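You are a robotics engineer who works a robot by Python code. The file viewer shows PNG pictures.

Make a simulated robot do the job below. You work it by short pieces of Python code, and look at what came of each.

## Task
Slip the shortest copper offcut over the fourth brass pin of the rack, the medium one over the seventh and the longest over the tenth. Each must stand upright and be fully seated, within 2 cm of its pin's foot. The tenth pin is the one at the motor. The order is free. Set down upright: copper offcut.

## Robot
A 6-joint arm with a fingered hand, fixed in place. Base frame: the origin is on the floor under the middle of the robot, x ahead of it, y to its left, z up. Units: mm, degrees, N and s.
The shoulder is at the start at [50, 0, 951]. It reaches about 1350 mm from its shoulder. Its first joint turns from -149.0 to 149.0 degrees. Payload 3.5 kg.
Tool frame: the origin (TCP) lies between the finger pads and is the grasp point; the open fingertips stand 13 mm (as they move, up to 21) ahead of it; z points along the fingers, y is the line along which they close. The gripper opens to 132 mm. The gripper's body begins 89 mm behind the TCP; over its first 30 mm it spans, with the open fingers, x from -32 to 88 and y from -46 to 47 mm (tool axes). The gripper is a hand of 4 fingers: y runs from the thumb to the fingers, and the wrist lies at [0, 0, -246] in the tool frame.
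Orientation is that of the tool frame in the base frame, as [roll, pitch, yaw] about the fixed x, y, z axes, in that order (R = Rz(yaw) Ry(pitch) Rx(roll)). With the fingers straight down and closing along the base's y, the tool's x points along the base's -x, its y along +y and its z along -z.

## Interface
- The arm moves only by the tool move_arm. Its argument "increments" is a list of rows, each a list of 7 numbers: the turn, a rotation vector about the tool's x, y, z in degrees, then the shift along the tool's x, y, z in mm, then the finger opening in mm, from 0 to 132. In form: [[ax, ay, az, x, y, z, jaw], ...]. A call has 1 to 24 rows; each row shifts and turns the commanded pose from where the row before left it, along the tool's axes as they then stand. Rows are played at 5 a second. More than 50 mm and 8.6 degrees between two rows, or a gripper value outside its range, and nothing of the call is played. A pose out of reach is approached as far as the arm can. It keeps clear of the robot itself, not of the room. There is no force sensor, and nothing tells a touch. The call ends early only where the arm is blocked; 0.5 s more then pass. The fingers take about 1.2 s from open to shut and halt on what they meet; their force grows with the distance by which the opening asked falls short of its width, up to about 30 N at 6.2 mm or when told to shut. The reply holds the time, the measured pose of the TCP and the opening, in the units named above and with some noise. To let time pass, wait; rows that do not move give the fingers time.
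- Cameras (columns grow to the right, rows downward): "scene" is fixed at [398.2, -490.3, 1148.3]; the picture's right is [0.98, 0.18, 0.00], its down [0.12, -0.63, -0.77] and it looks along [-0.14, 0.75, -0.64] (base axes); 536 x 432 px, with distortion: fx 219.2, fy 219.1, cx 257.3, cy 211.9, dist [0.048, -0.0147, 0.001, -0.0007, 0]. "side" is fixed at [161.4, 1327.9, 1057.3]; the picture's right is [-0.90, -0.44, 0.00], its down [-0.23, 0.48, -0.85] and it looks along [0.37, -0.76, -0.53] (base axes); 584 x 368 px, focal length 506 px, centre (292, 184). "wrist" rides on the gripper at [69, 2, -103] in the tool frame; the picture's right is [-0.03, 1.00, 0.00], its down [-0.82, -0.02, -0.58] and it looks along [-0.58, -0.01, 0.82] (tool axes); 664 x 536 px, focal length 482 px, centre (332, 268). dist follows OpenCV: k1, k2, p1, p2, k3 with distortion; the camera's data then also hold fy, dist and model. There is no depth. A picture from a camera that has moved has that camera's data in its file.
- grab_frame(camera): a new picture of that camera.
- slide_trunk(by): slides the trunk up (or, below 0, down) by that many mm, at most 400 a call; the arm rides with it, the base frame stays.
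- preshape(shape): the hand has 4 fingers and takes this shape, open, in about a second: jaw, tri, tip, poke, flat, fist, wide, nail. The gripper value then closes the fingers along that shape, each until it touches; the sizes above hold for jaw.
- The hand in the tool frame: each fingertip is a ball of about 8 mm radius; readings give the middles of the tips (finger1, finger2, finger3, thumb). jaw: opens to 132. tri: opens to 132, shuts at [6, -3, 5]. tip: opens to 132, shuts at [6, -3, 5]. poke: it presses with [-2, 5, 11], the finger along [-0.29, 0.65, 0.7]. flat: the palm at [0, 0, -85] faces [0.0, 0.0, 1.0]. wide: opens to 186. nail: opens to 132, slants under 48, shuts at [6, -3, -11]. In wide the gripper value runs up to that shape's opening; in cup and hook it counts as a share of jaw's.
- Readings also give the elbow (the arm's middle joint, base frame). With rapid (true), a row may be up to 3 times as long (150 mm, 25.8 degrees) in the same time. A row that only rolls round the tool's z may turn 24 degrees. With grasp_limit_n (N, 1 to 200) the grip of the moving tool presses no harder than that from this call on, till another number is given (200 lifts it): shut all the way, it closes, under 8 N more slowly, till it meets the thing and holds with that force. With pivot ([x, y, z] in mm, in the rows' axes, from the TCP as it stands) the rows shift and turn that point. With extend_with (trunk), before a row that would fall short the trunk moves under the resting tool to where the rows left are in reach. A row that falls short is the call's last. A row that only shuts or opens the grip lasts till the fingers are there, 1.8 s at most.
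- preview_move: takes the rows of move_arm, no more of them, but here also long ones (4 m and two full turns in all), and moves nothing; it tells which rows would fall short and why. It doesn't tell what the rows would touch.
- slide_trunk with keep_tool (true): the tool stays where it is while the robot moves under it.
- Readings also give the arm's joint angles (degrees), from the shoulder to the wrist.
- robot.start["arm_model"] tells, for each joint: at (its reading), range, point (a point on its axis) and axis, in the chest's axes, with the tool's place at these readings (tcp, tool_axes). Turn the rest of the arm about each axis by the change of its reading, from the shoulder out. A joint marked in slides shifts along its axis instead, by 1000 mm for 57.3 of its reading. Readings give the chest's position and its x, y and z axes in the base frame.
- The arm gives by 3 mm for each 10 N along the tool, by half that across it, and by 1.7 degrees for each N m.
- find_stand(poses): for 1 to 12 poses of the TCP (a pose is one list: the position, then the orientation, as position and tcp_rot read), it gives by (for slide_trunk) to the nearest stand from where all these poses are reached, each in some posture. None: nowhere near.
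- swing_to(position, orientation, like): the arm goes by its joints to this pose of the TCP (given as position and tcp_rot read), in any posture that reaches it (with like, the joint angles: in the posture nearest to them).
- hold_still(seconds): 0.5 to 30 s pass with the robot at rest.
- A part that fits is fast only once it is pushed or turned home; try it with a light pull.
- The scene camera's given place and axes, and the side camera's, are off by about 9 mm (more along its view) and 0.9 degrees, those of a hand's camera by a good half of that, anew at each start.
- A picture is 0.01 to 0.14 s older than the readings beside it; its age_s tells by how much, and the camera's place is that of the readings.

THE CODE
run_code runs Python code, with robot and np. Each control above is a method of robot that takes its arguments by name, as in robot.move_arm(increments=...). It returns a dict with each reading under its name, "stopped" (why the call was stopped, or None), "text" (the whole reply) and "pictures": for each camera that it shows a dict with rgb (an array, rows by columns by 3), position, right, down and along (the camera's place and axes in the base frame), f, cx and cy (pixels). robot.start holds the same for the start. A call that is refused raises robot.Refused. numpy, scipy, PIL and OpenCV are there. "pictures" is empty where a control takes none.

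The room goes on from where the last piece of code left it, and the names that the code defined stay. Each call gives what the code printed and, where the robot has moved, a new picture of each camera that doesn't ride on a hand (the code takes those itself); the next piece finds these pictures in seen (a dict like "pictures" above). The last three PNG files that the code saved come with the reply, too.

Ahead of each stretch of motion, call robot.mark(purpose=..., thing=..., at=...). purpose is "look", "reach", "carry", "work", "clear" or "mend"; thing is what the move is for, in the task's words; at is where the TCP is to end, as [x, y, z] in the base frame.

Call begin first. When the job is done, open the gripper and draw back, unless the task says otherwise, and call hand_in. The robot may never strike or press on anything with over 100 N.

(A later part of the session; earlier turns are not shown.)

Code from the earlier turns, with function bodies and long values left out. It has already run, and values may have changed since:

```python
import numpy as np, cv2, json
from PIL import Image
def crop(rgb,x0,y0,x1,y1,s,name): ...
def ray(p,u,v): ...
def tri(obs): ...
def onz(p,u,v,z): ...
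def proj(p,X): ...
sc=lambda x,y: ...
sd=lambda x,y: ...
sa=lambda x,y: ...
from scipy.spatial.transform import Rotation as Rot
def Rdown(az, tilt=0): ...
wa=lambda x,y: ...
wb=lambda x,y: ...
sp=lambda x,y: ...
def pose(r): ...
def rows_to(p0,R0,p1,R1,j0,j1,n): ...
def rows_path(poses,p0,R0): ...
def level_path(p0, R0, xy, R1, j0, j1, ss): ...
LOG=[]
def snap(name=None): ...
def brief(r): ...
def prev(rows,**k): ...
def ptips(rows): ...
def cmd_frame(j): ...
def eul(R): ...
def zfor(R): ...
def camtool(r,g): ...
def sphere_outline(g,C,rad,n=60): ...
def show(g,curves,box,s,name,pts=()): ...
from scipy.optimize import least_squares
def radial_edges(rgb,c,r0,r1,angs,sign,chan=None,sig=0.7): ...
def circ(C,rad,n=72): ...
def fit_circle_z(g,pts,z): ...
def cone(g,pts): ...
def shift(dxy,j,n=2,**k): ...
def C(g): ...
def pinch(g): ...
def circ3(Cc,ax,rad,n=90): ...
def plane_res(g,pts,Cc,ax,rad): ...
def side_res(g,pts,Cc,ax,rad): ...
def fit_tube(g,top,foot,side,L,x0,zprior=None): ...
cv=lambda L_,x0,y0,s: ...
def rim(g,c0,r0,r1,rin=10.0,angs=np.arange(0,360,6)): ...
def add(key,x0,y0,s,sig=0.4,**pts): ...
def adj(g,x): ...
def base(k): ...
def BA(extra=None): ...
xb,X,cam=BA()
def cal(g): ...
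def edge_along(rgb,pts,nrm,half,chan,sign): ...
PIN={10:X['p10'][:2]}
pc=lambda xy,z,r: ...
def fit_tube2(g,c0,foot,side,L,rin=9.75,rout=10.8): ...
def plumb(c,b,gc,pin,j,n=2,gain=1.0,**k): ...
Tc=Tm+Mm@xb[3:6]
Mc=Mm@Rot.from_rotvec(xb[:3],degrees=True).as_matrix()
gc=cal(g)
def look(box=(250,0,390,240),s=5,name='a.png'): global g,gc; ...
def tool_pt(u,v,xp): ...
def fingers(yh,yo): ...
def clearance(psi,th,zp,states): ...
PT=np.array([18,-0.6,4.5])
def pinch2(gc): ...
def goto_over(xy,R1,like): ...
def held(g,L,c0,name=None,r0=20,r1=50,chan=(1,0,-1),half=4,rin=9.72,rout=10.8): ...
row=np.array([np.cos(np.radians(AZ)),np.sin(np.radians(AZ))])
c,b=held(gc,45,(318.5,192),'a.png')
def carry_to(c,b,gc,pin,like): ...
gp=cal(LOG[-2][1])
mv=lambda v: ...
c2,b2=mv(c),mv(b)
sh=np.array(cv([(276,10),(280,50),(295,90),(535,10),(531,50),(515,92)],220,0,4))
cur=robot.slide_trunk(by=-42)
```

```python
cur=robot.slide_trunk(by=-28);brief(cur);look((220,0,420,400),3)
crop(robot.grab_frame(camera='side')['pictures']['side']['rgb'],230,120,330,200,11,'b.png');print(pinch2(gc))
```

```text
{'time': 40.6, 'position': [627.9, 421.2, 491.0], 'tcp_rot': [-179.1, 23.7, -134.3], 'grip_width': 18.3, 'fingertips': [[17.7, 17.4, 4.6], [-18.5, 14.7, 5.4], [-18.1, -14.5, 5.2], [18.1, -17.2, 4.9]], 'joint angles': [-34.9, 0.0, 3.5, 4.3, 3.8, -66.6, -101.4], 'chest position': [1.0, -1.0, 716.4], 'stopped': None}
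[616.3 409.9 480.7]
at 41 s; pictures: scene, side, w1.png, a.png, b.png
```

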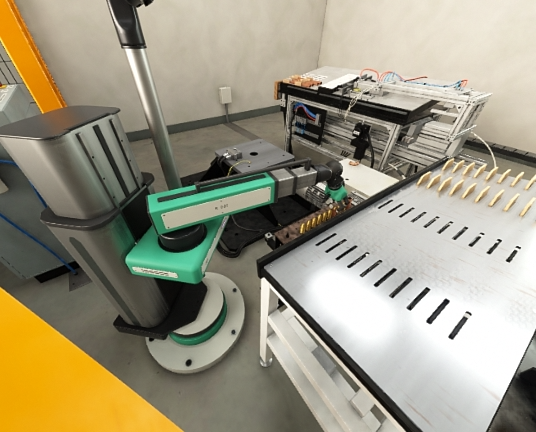

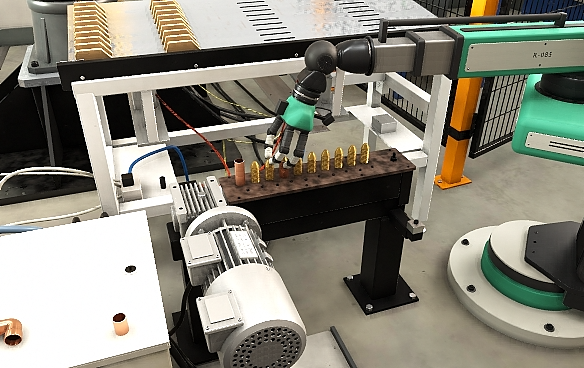

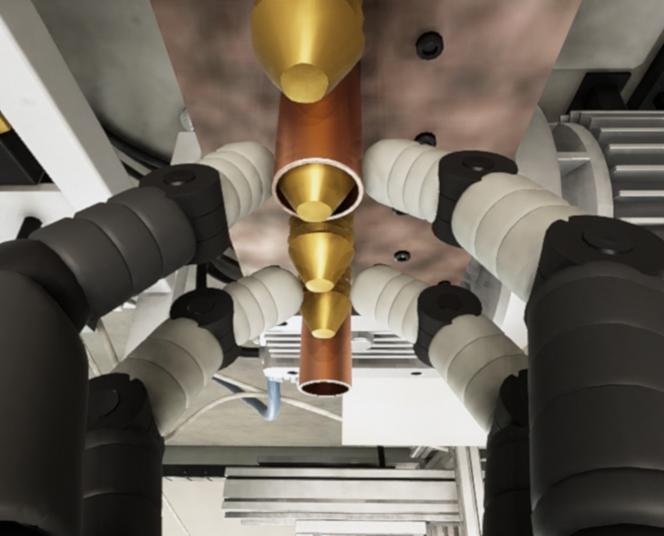

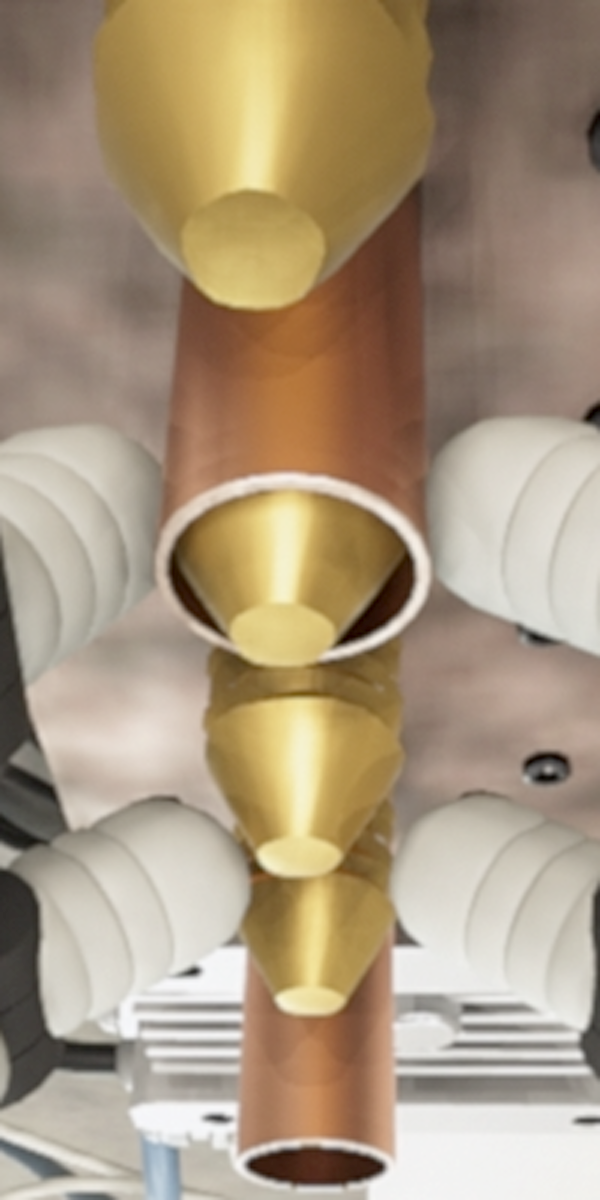

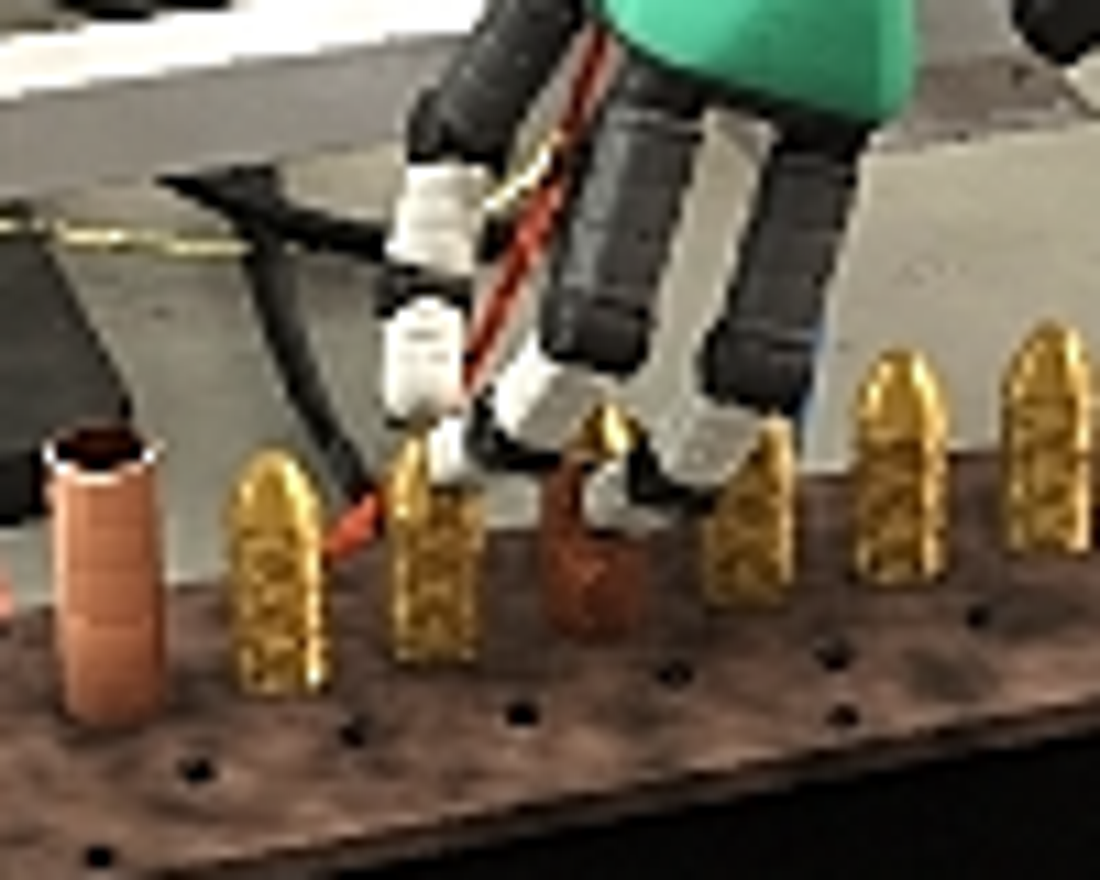

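```python
robot.mark(purpose='clear',thing='medium copper offcut',at=[628,421,531])
cur=robot.move_arm(increments=[[0,0,0,0,0,0,30],[0,0,0,0,0,0,44]]);brief(cur)
cur=robot.slide_trunk(by=40);brief(cur);g=snap('b.png');g7=cal(g)
R1=Rdown(45,30);tg=X['short']-[0,0,6]-R1.apply(PT)
robot.mark(purpose='reach',thing='shortest copper offcut',at=[float(v) for v in tg])
cur=goto_over(X['short'][:2],R1,[-58,0,14,15,-7,-60,-76]);brief(cur)
p,R=pose(cur);dz=(X['short'][2]+22)-(p+R.apply(PT))[2];print(dz)
cur=robot.slide_trunk(by=float(dz));brief(cur);look((220,0,420,240),4);print(pinch2(gc))
```

```text
{'time': 42.1, 'position': [627.7, 421.3, 491.1], 'tcp_rot': [-179.1, 23.7, -134.3], 'grip_width': 42.1, 'fingertips': [[17.9, 29.3, 6.0], [-18.9, 30.4, 6.4], [-18.8, -30.5, 4.6], [17.8, -29.9, 6.0]], 'joint angles': [-34.9, 0.0, 3.5, 4.3, 3.8, -66.6, -101.4], 'chest position': [1.0, -1.0, 716.5], 'stopped': None}
{'time': 43.0, 'position': [626.8, 420.7, 531.3], 'tcp_rot': [-179.1, 23.6, -134.3], 'grip_width': 42.1, 'fingertips': [[17.9, 29.3, 6.0], [-18.9, 30.4, 6.4], [-18.8, -30.5, 4.6], [17.8, -29.9, 6.0]], 'joint angles': [-34.9, 0.0, 3.5, 4.3, 3.8, -66.6, -101.4], 'chest position': [-0.6, 0.1, 756.6], 'stopped': None}
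{'time': 45.5, 'position': [661.0, 942.0, 542.4], 'tcp_rot': [179.9, 29.9, -134.8], 'grip_width': 42.2, 'fingertips': [[17.9, 29.3, 6.0], [-18.9, 30.4, 6.4], [-18.8, -30.5, 4.6], [17.8, -29.9, 6.0]], 'joint angles': [-58.5, 0.0, 14.6, 15.3, -7.5, -60.9, -74.7], 'chest position': [1.0, 0.3, 757.1], 'stopped': None}
-56.398684710147904
{'time': 46.7, 'position': [660.5, 941.6, 487.1], 'tcp_rot': [179.9, 29.9, -134.8], 'grip_width': 42.2, 'fingertips': [[17.9, 29.3, 6.0], [-18.9, 30.4, 6.4], [-18.8, -30.5, 4.6], [17.8, -29.9, 6.0]], 'joint angles': [-58.5, 0.0, 14.6, 15.3, -7.5, -60.9, -74.7], 'chest position': [-0.4, 1.2, 698.7], 'stopped': None}
[650.8 931.7 475.2]
at 47 s; pictures: scene, side, b.png, w1.png, a.png
```

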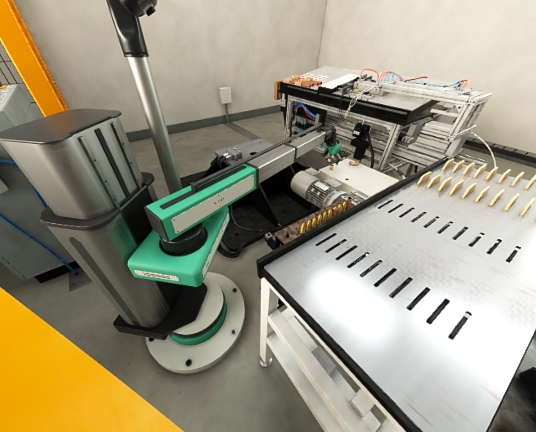

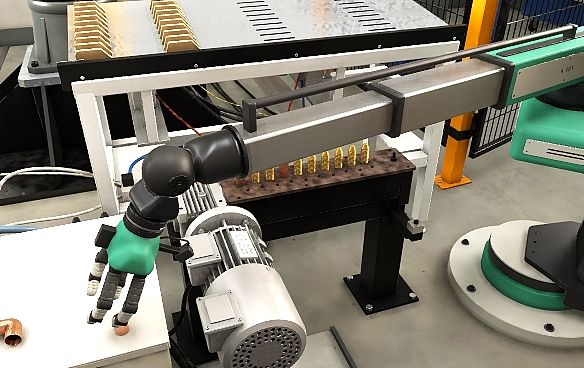

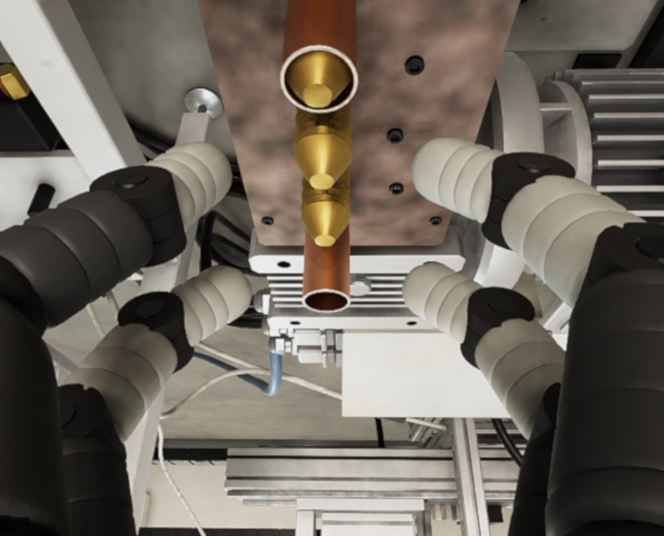

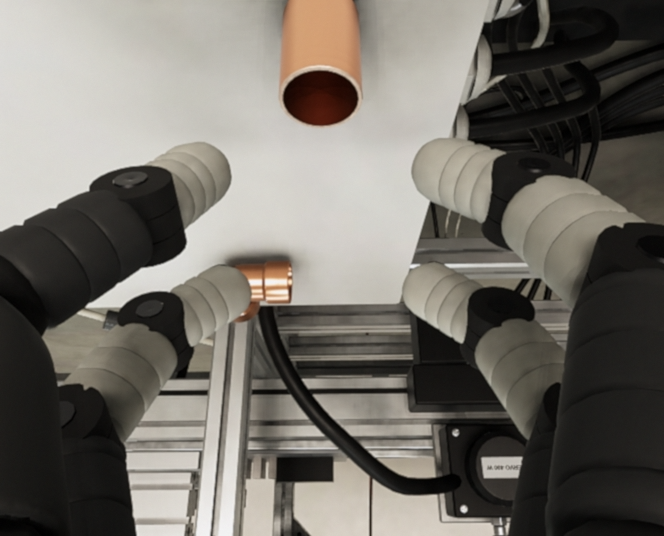

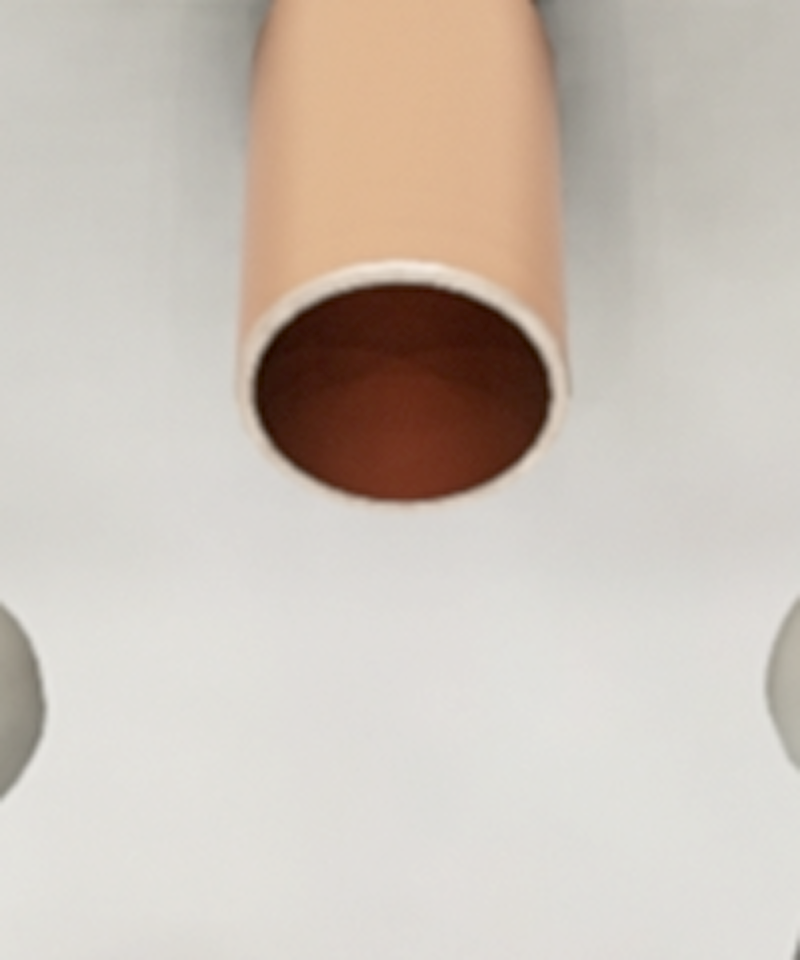

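```python
c,e=rim(gc,(320.3,97.5),20,42,rin=9.72);d=c-pinch2(gc);print(c,e,d)
print('medium seated top',rim(g7,(318.5,79),24,42,rin=9.72,angs=np.r_[np.arange(-30,50,5),np.arange(130,330,5)]))
if np.linalg.norm(d[:2])<3:
    cur=robot.slide_trunk(by=float(d[2]-6.5));brief(cur);look((220,0,420,260),4)
    c,e=rim(gc,(320.5,190),18,50,rin=9.72);print(c,e,c-pinch2(gc))
```

```text
[650.7 932.  451.4] 0.033829443383742226 [ -0.2   0.3 -23.9]
medium seated top (array([617.7, 409.4, 484.1]), np.float64(0.03594707379333357))
{'time': 47.7, 'position': [659.7, 941.2, 456.8], 'tcp_rot': [179.9, 29.9, -134.8], 'grip_width': 42.2, 'fingertips': [[17.9, 29.3, 6.0], [-18.9, 30.4, 6.4], [-18.8, -30.5, 4.6], [17.8, -29.9, 6.0]], 'joint angles': [-58.5, 0.0, 14.6, 15.3, -7.5, -60.9, -74.7], 'chest position': [-0.6, -0.6, 669.9], 'stopped': None}
[651.2 932.4 450.1] 0.0843695820395758 [0.2 0.4 5.6]
at 48 s; pictures: scene, side, w1.png, a.png
```

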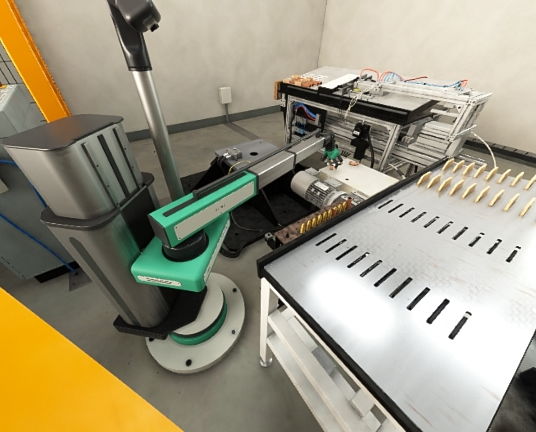

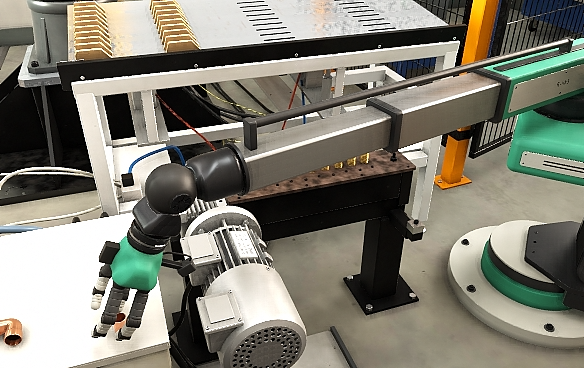

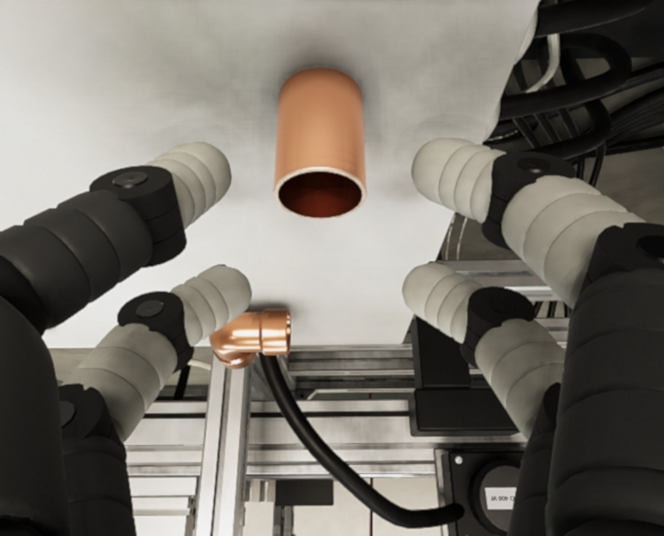

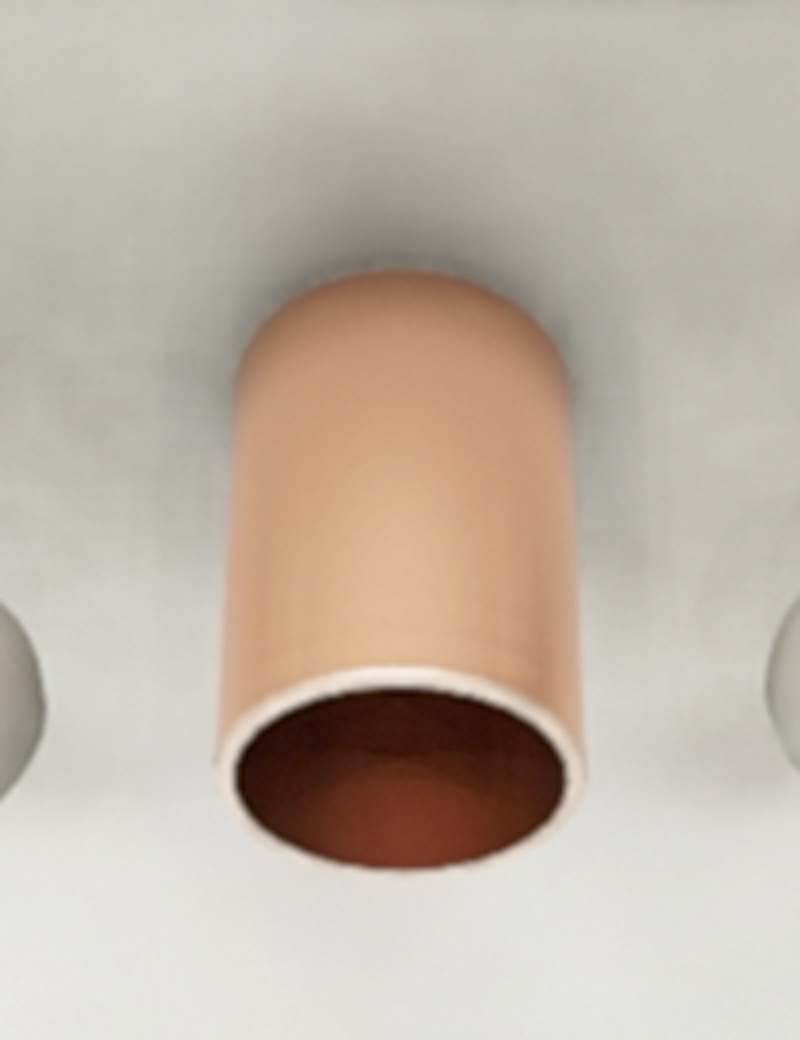

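```python
cur=robot.move_arm(increments=[[0,0,0,0,0,0,j] for j in (34,26,19,19,19)],grasp_limit_n=5);brief(cur);look((220,0,420,260),4)
c,b=held(gc,30,(319,193),'a.png',r0=17)
```

```text
{'time': 50.2, 'position': [659.6, 941.1, 456.8], 'tcp_rot': [179.9, 29.9, -134.8], 'grip_width': 19.3, 'fingertips': [[19.3, 16.8, 4.8], [-17.9, 10.7, 3.3], [-18.3, -12.5, 2.5], [17.6, -18.1, 4.9]], 'joint angles': [-58.5, 0.0, 14.6, 15.3, -7.5, -60.9, -74.7], 'chest position': [-0.6, -0.6, 669.9], 'stopped': None}
top [651.1 931.6 450.1] foot [651.  931.8 420.1] lean [ 0.3 -0.5] res 0.05 top-pinch [ 0.1 -0.3  5.5]
at 50 s; pictures: scene, side, w1.png, a.png
```

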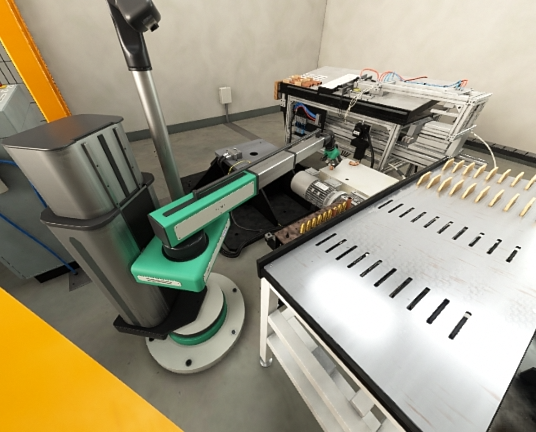

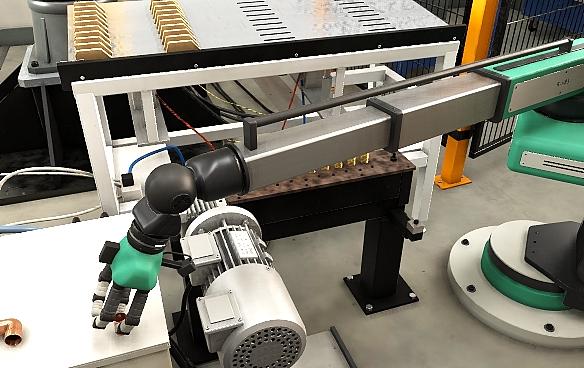

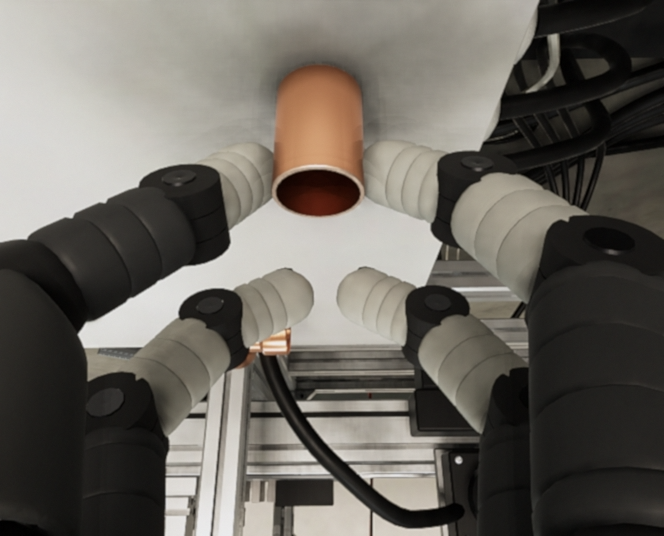

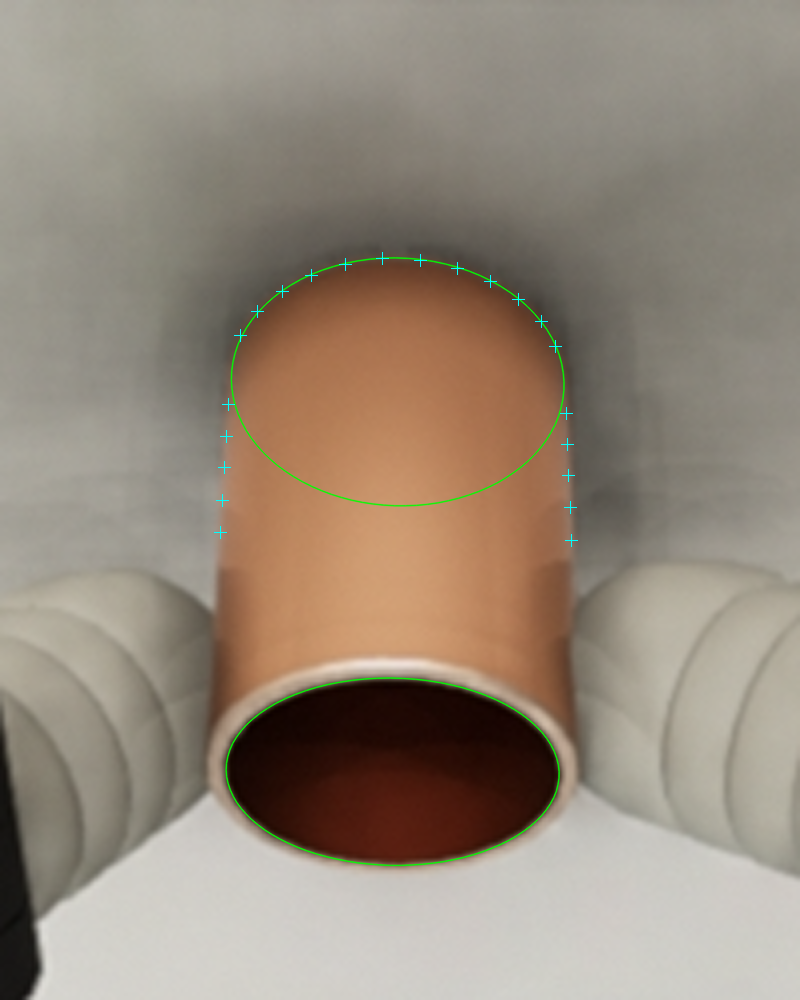

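```python
PIN[4]=np.array([618.1,409.9])-105*row
robot.mark(purpose='carry',thing='shortest copper offcut',at=[553,346,477])
cur=robot.slide_trunk(by=87);brief(cur);look();c,b=held(gc,30,(319,191),'c.png',r0=17);gp=gc
if b[2]>503 and (c-pinch2(gc))[2]>3:
    cur=carry_to(c,b,gc,PIN[4],[-32,0,0.3,0.3,7,-61,-105]);brief(cur);look((220,0,420,330),3)
    crop(robot.grab_frame(camera='side')['pictures']['side']['rgb'],225,110,385,200,8,'b.png')
```

```text
{'time': 51.7, 'position': [661.3, 942.5, 544.3], 'tcp_rot': [179.8, 29.9, -134.9], 'grip_width': 19.2, 'fingertips': [[17.7, 17.3, 4.7], [-18.2, 15.5, 5.2], [-18.4, -16.2, 4.3], [17.7, -19.4, 4.8]], 'joint angles': [-58.5, 0.0, 14.6, 15.3, -7.5, -60.9, -74.7], 'chest position': [1.8, -0.2, 756.8], 'stopped': None}
top [650.9 931.6 535.2] foot [650.8 931.9 505.2] lean [ 0.2 -0.5] res 0.07 top-pinch [0.5 0.2 4.4]
{'time': 54.5, 'position': [553.2, 346.4, 541.8], 'tcp_rot': [-179.8, 29.5, -134.6], 'grip_width': 18.2, 'fingertips': [[17.7, 17.3, 4.7], [-18.2, 15.5, 5.2], [-18.4, -16.2, 4.3], [17.7, -18.0, 6.2]], 'joint angles': [-31.9, 0.0, 0.1, 0.5, 7.4, -61.3, -105.3], 'chest position': [1.8, -0.2, 757.1], 'stopped': None}
at 55 s; pictures: scene, side, w1.png, a.png, b.png
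```

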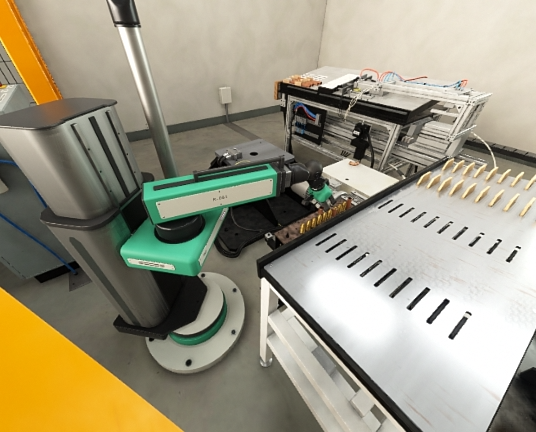

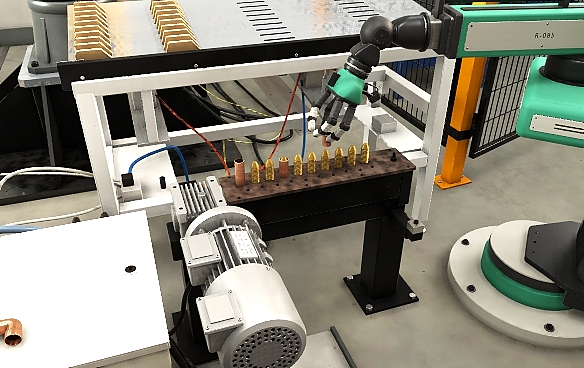

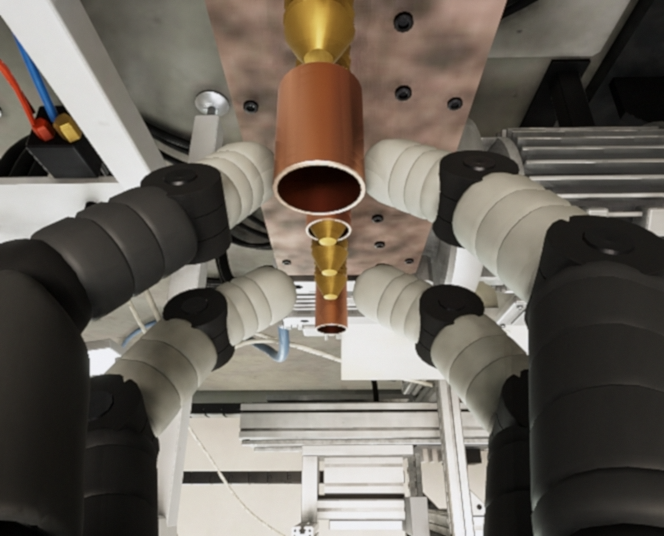

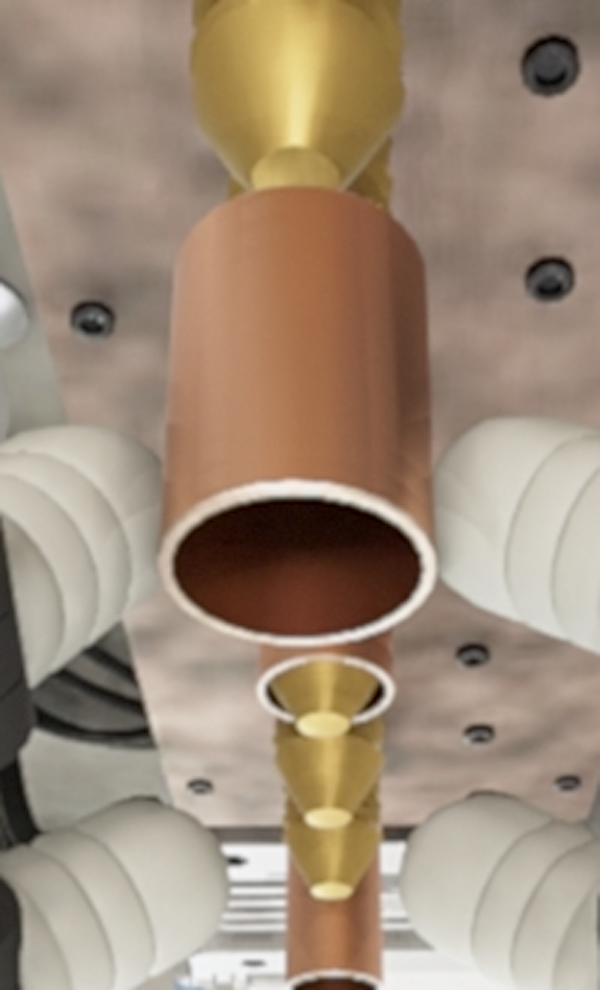

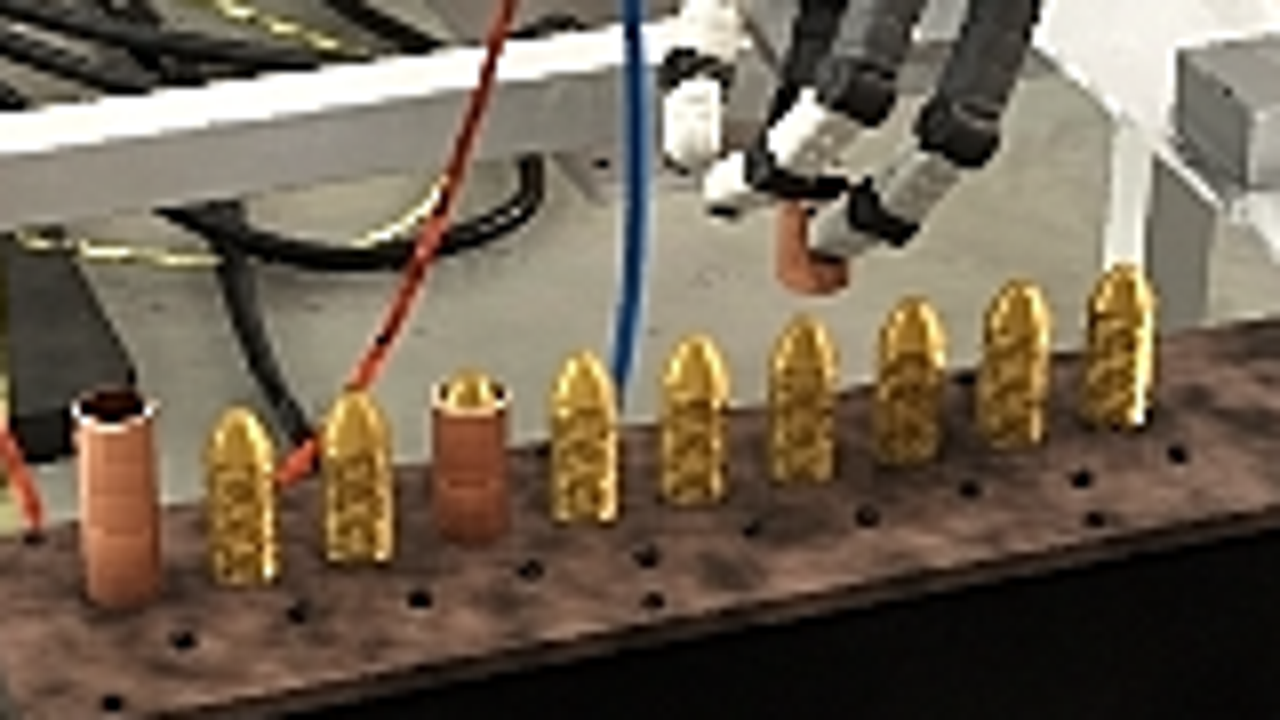

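```python
E=radial_edges(gc['rgb'],(319,188.5),17,50,np.arange(0,360,5),1)[:,:2]
foot=cv([(176,262),(190,232),(228,203),(262,190),(300,186),(345,191),(388,212),(415,240),(427,272)],220,0,3)
side=cv([(171,330),(166,410),(430,330),(433,410)],220,0,3)
def un(x):
    a=np.array([x[3],x[4],1.]);return x[:3],a/np.linalg.norm(a)
def f(x):
    c_,a=un(x);return np.r_[plane_res(gc,E,c_,a,9.72),0.6*plane_res(gc,foot,c_-30*a,a,10.8),0.5*side_res(gc,side,c_,a,10.8)]
s=least_squares(f,[*pinch2(gc),0,0],loss='soft_l1',f_scale=0.15);c,ax=un(s.x);b=c-30*ax
print(c,b,np.degrees(ax[:2]),np.std(s.fun),'top-pinch',c-pinch2(gc))
for z in (489,490.5,492): print(z,onz(gc,220+296/3-.5,180/3-.5,z))
sh=np.array(cv([(191,60),(195,90),(205,35),(235,8),(300,-2),(365,12),(398,50),(404,85)],220,0,3));print(fit_circle_z(gc,sh,474))
print('h6',onz(gc,220+549/3-.5,279/3-.5,440),X['h6'])
print([round(clearance(0,29.5,z,[(18,16)]),1) for z in (464,466,468,470,474)])
```

```text
[542.8 334.7 534.6] [542.5 334.6 504.6] [0.5 0.1] 0.059514136712394146 top-pinch [-0.  -0.1  4.4]
489 [544.9 336.1 489. ]
490.5 [544.  335.2 490.5]
492 [543.  334.3 492. ]
(array([546.5, 337.8,  10.6]), np.float64(0.30195291642135))
h6 [564.2 403.9 440. ] [564.7 403.8 439.8]
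[np.float64(-0.1), np.float64(0.6), np.float64(1.3), np.float64(2.0), np.float64(3.4)]
at 55 s; pictures: none, as the robot has not moved
```

```python
cur=robot.slide_trunk(by=-39);brief(cur);look((220,0,420,400),3);print(pinch2(gc))
```

```text
{'time': 55.6, 'position': [552.4, 346.0, 503.5], 'tcp_rot': [-179.5, 29.8, -134.4], 'grip_width': 18.2, 'fingertips': [[18.0, 16.7, 6.6], [-18.2, 15.5, 5.2], [-18.0, -16.5, 4.3], [17.7, -18.0, 6.2]], 'joint angles': [-32.0, 0.0, 0.1, 0.4, 7.0, -61.0, -105.2], 'chest position': [-0.3, 0.0, 717.0], 'stopped': None}
[543.2 334.4 491.7]
at 56 s; pictures: scene, side, w1.png, a.png
```

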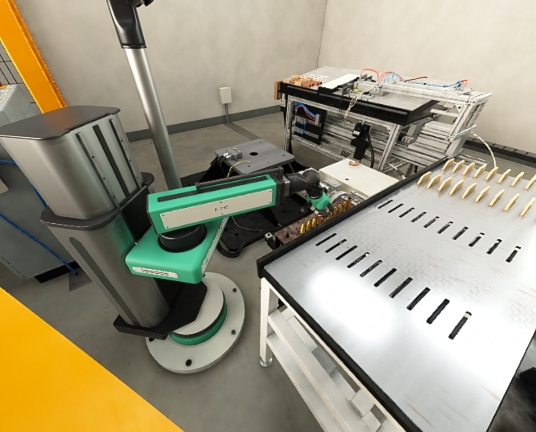

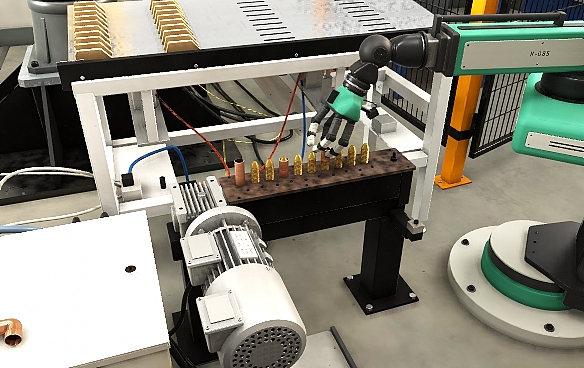

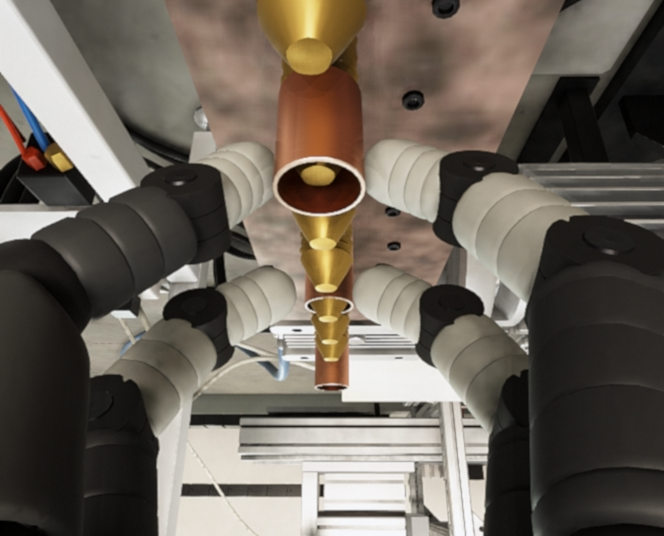

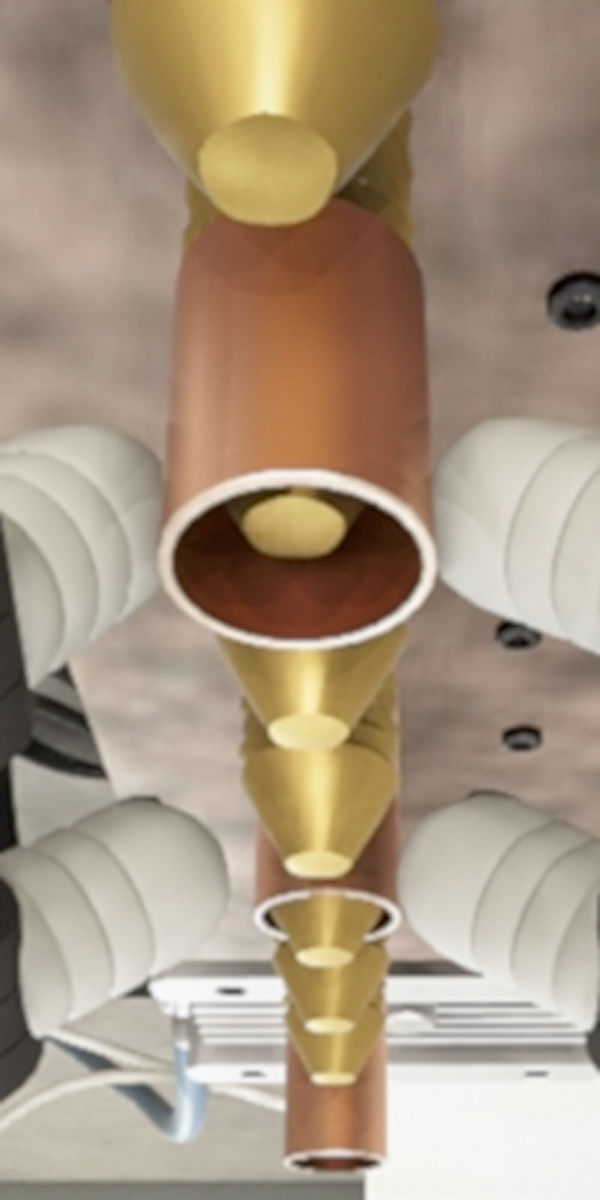

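```python
cur=robot.slide_trunk(by=-24);brief(cur);look((220,0,420,400),3);print(pinch2(gc))
crop(robot.grab_frame(camera='side')['pictures']['side']['rgb'],275,115,385,195,11,'b.png')
```

```text
{'time': 56.6, 'position': [551.0, 345.3, 479.6], 'tcp_rot': [-179.5, 29.9, -134.4], 'grip_width': 19.5, 'fingertips': [[17.8, 16.7, 4.7], [-18.2, 15.5, 5.2], [-18.0, -16.5, 4.3], [18.5, -17.4, 4.9]], 'joint angles': [-32.0, 0.0, 0.1, 0.4, 7.0, -60.9, -105.2], 'chest position': [0.6, -1.0, 694.0], 'stopped': None}
[542.9 335.6 468.1]
at 57 s; pictures: scene, side, w1.png, a.png, b.png
```

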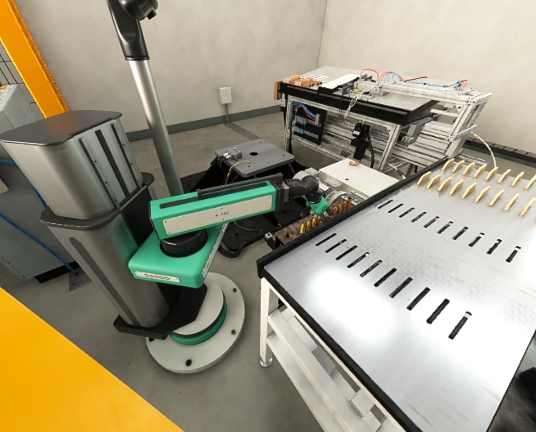

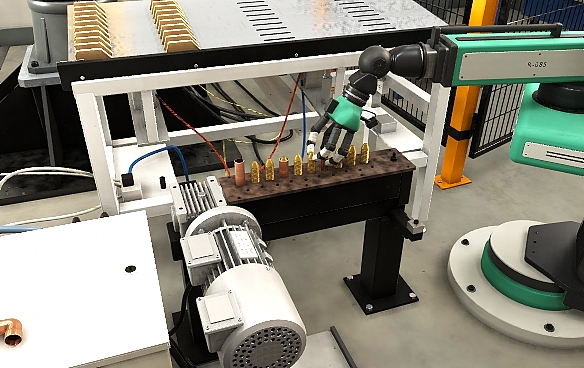

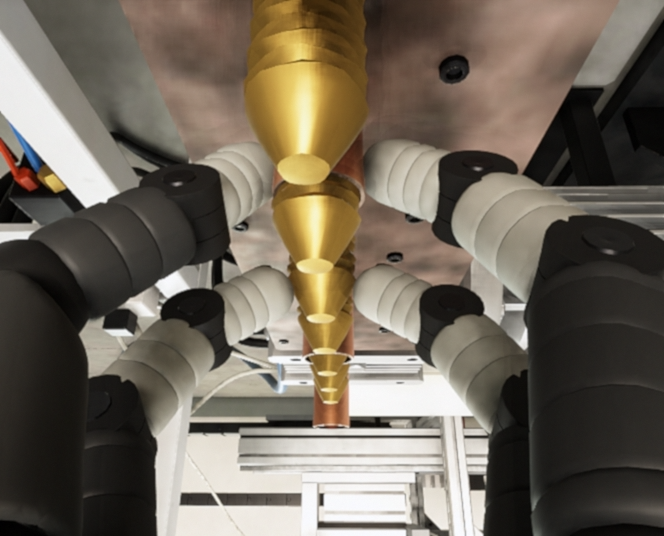

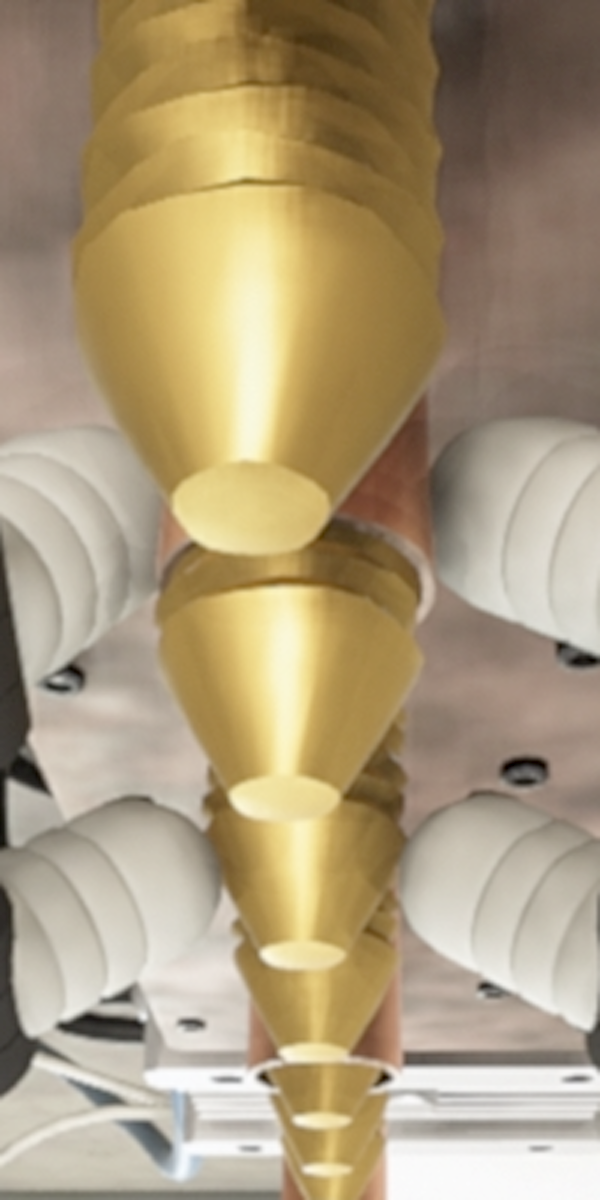

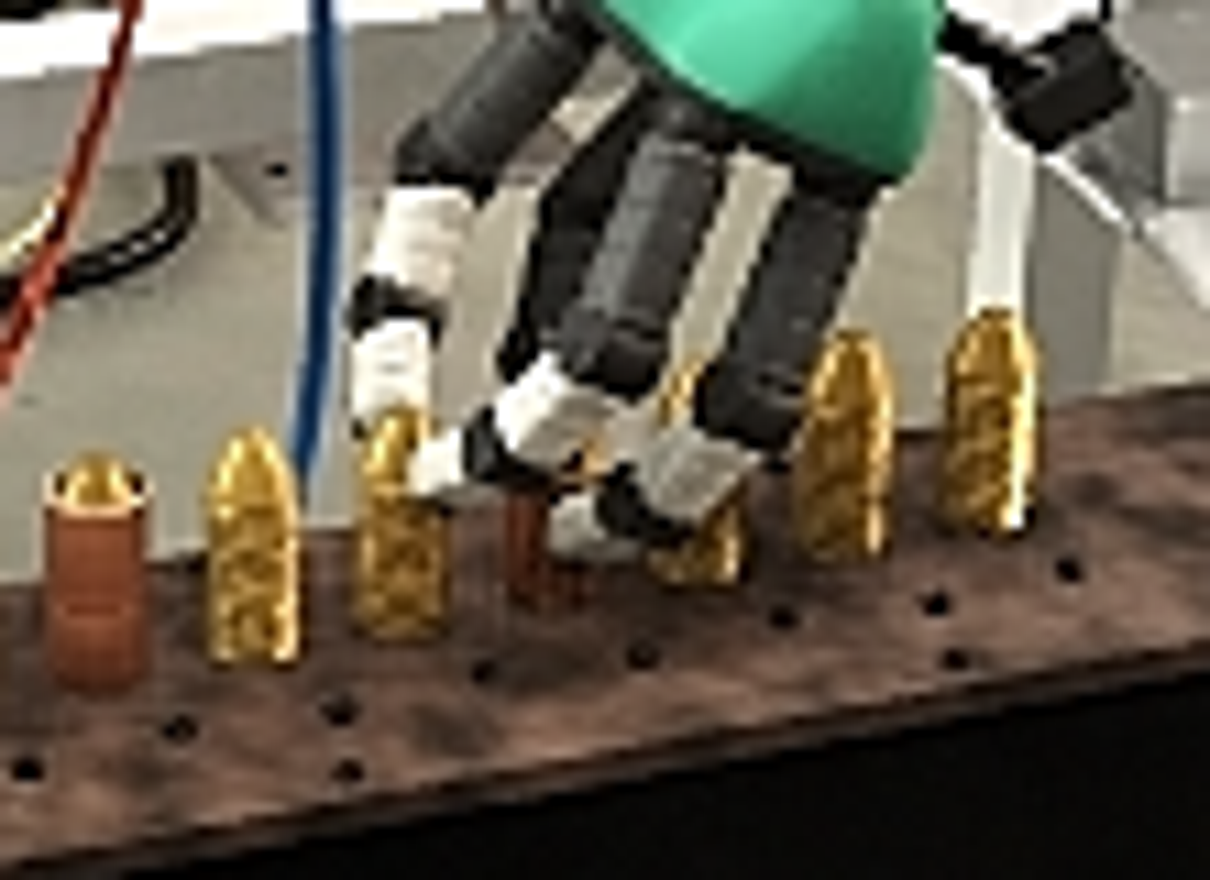

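```python
robot.mark(purpose='clear',thing='shortest copper offcut',at=[552,346,630])
cur=robot.move_arm(increments=[[0,0,0,0,0,0,32],[0,0,0,0,0,0,50]]);brief(cur)
cur=robot.slide_trunk(by=150);brief(cur);look((220,0,440,300),4)
sf=robot.grab_frame(camera='side')['pictures']['side']['rgb']
sdc=dict(cam['side']);sdc['rgb']=sf
cs=[]
for k,L in ((10,60),(7,45),(4,30)):
    cs+=[proj(sdc,circ(np.array([*PIN[k],440+L]),11))]
im1=show(sdc,[],(225,135,385,195),8,None);im2=show(sdc,cs,(225,135,385,195),8,None);im0=show(cam['side'],[],(225,135,385,195),8,None)
Image.fromarray(np.vstack([im1,im2,im0])).save('b.png')
```

```text
{'time': 58.1, 'position': [550.9, 345.4, 479.4], 'tcp_rot': [-179.5, 29.8, -134.4], 'grip_width': 49.3, 'fingertips': [[18.8, 33.2, 5.1], [-17.9, 33.1, 5.9], [-18.4, -33.0, 5.0], [18.2, -33.1, 5.4]], 'joint angles': [-32.1, 0.0, 0.1, 0.4, 7.0, -60.9, -105.2], 'chest position': [0.6, -1.0, 694.1], 'stopped': None}
{'time': 60.2, 'position': [552.1, 344.7, 629.9], 'tcp_rot': [-179.5, 29.7, -134.4], 'grip_width': 49.4, 'fingertips': [[18.8, 33.2, 5.1], [-17.9, 33.1, 5.9], [-18.4, -33.0, 5.0], [18.2, -33.1, 5.4]], 'joint angles': [-32.1, 0.0, 0.2, 0.3, 7.0, -61.0, -105.2], 'chest position': [-0.3, -0.1, 844.9], 'stopped': None}
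at 60 s; pictures: scene, side, w1.png, a.png, b.png
```

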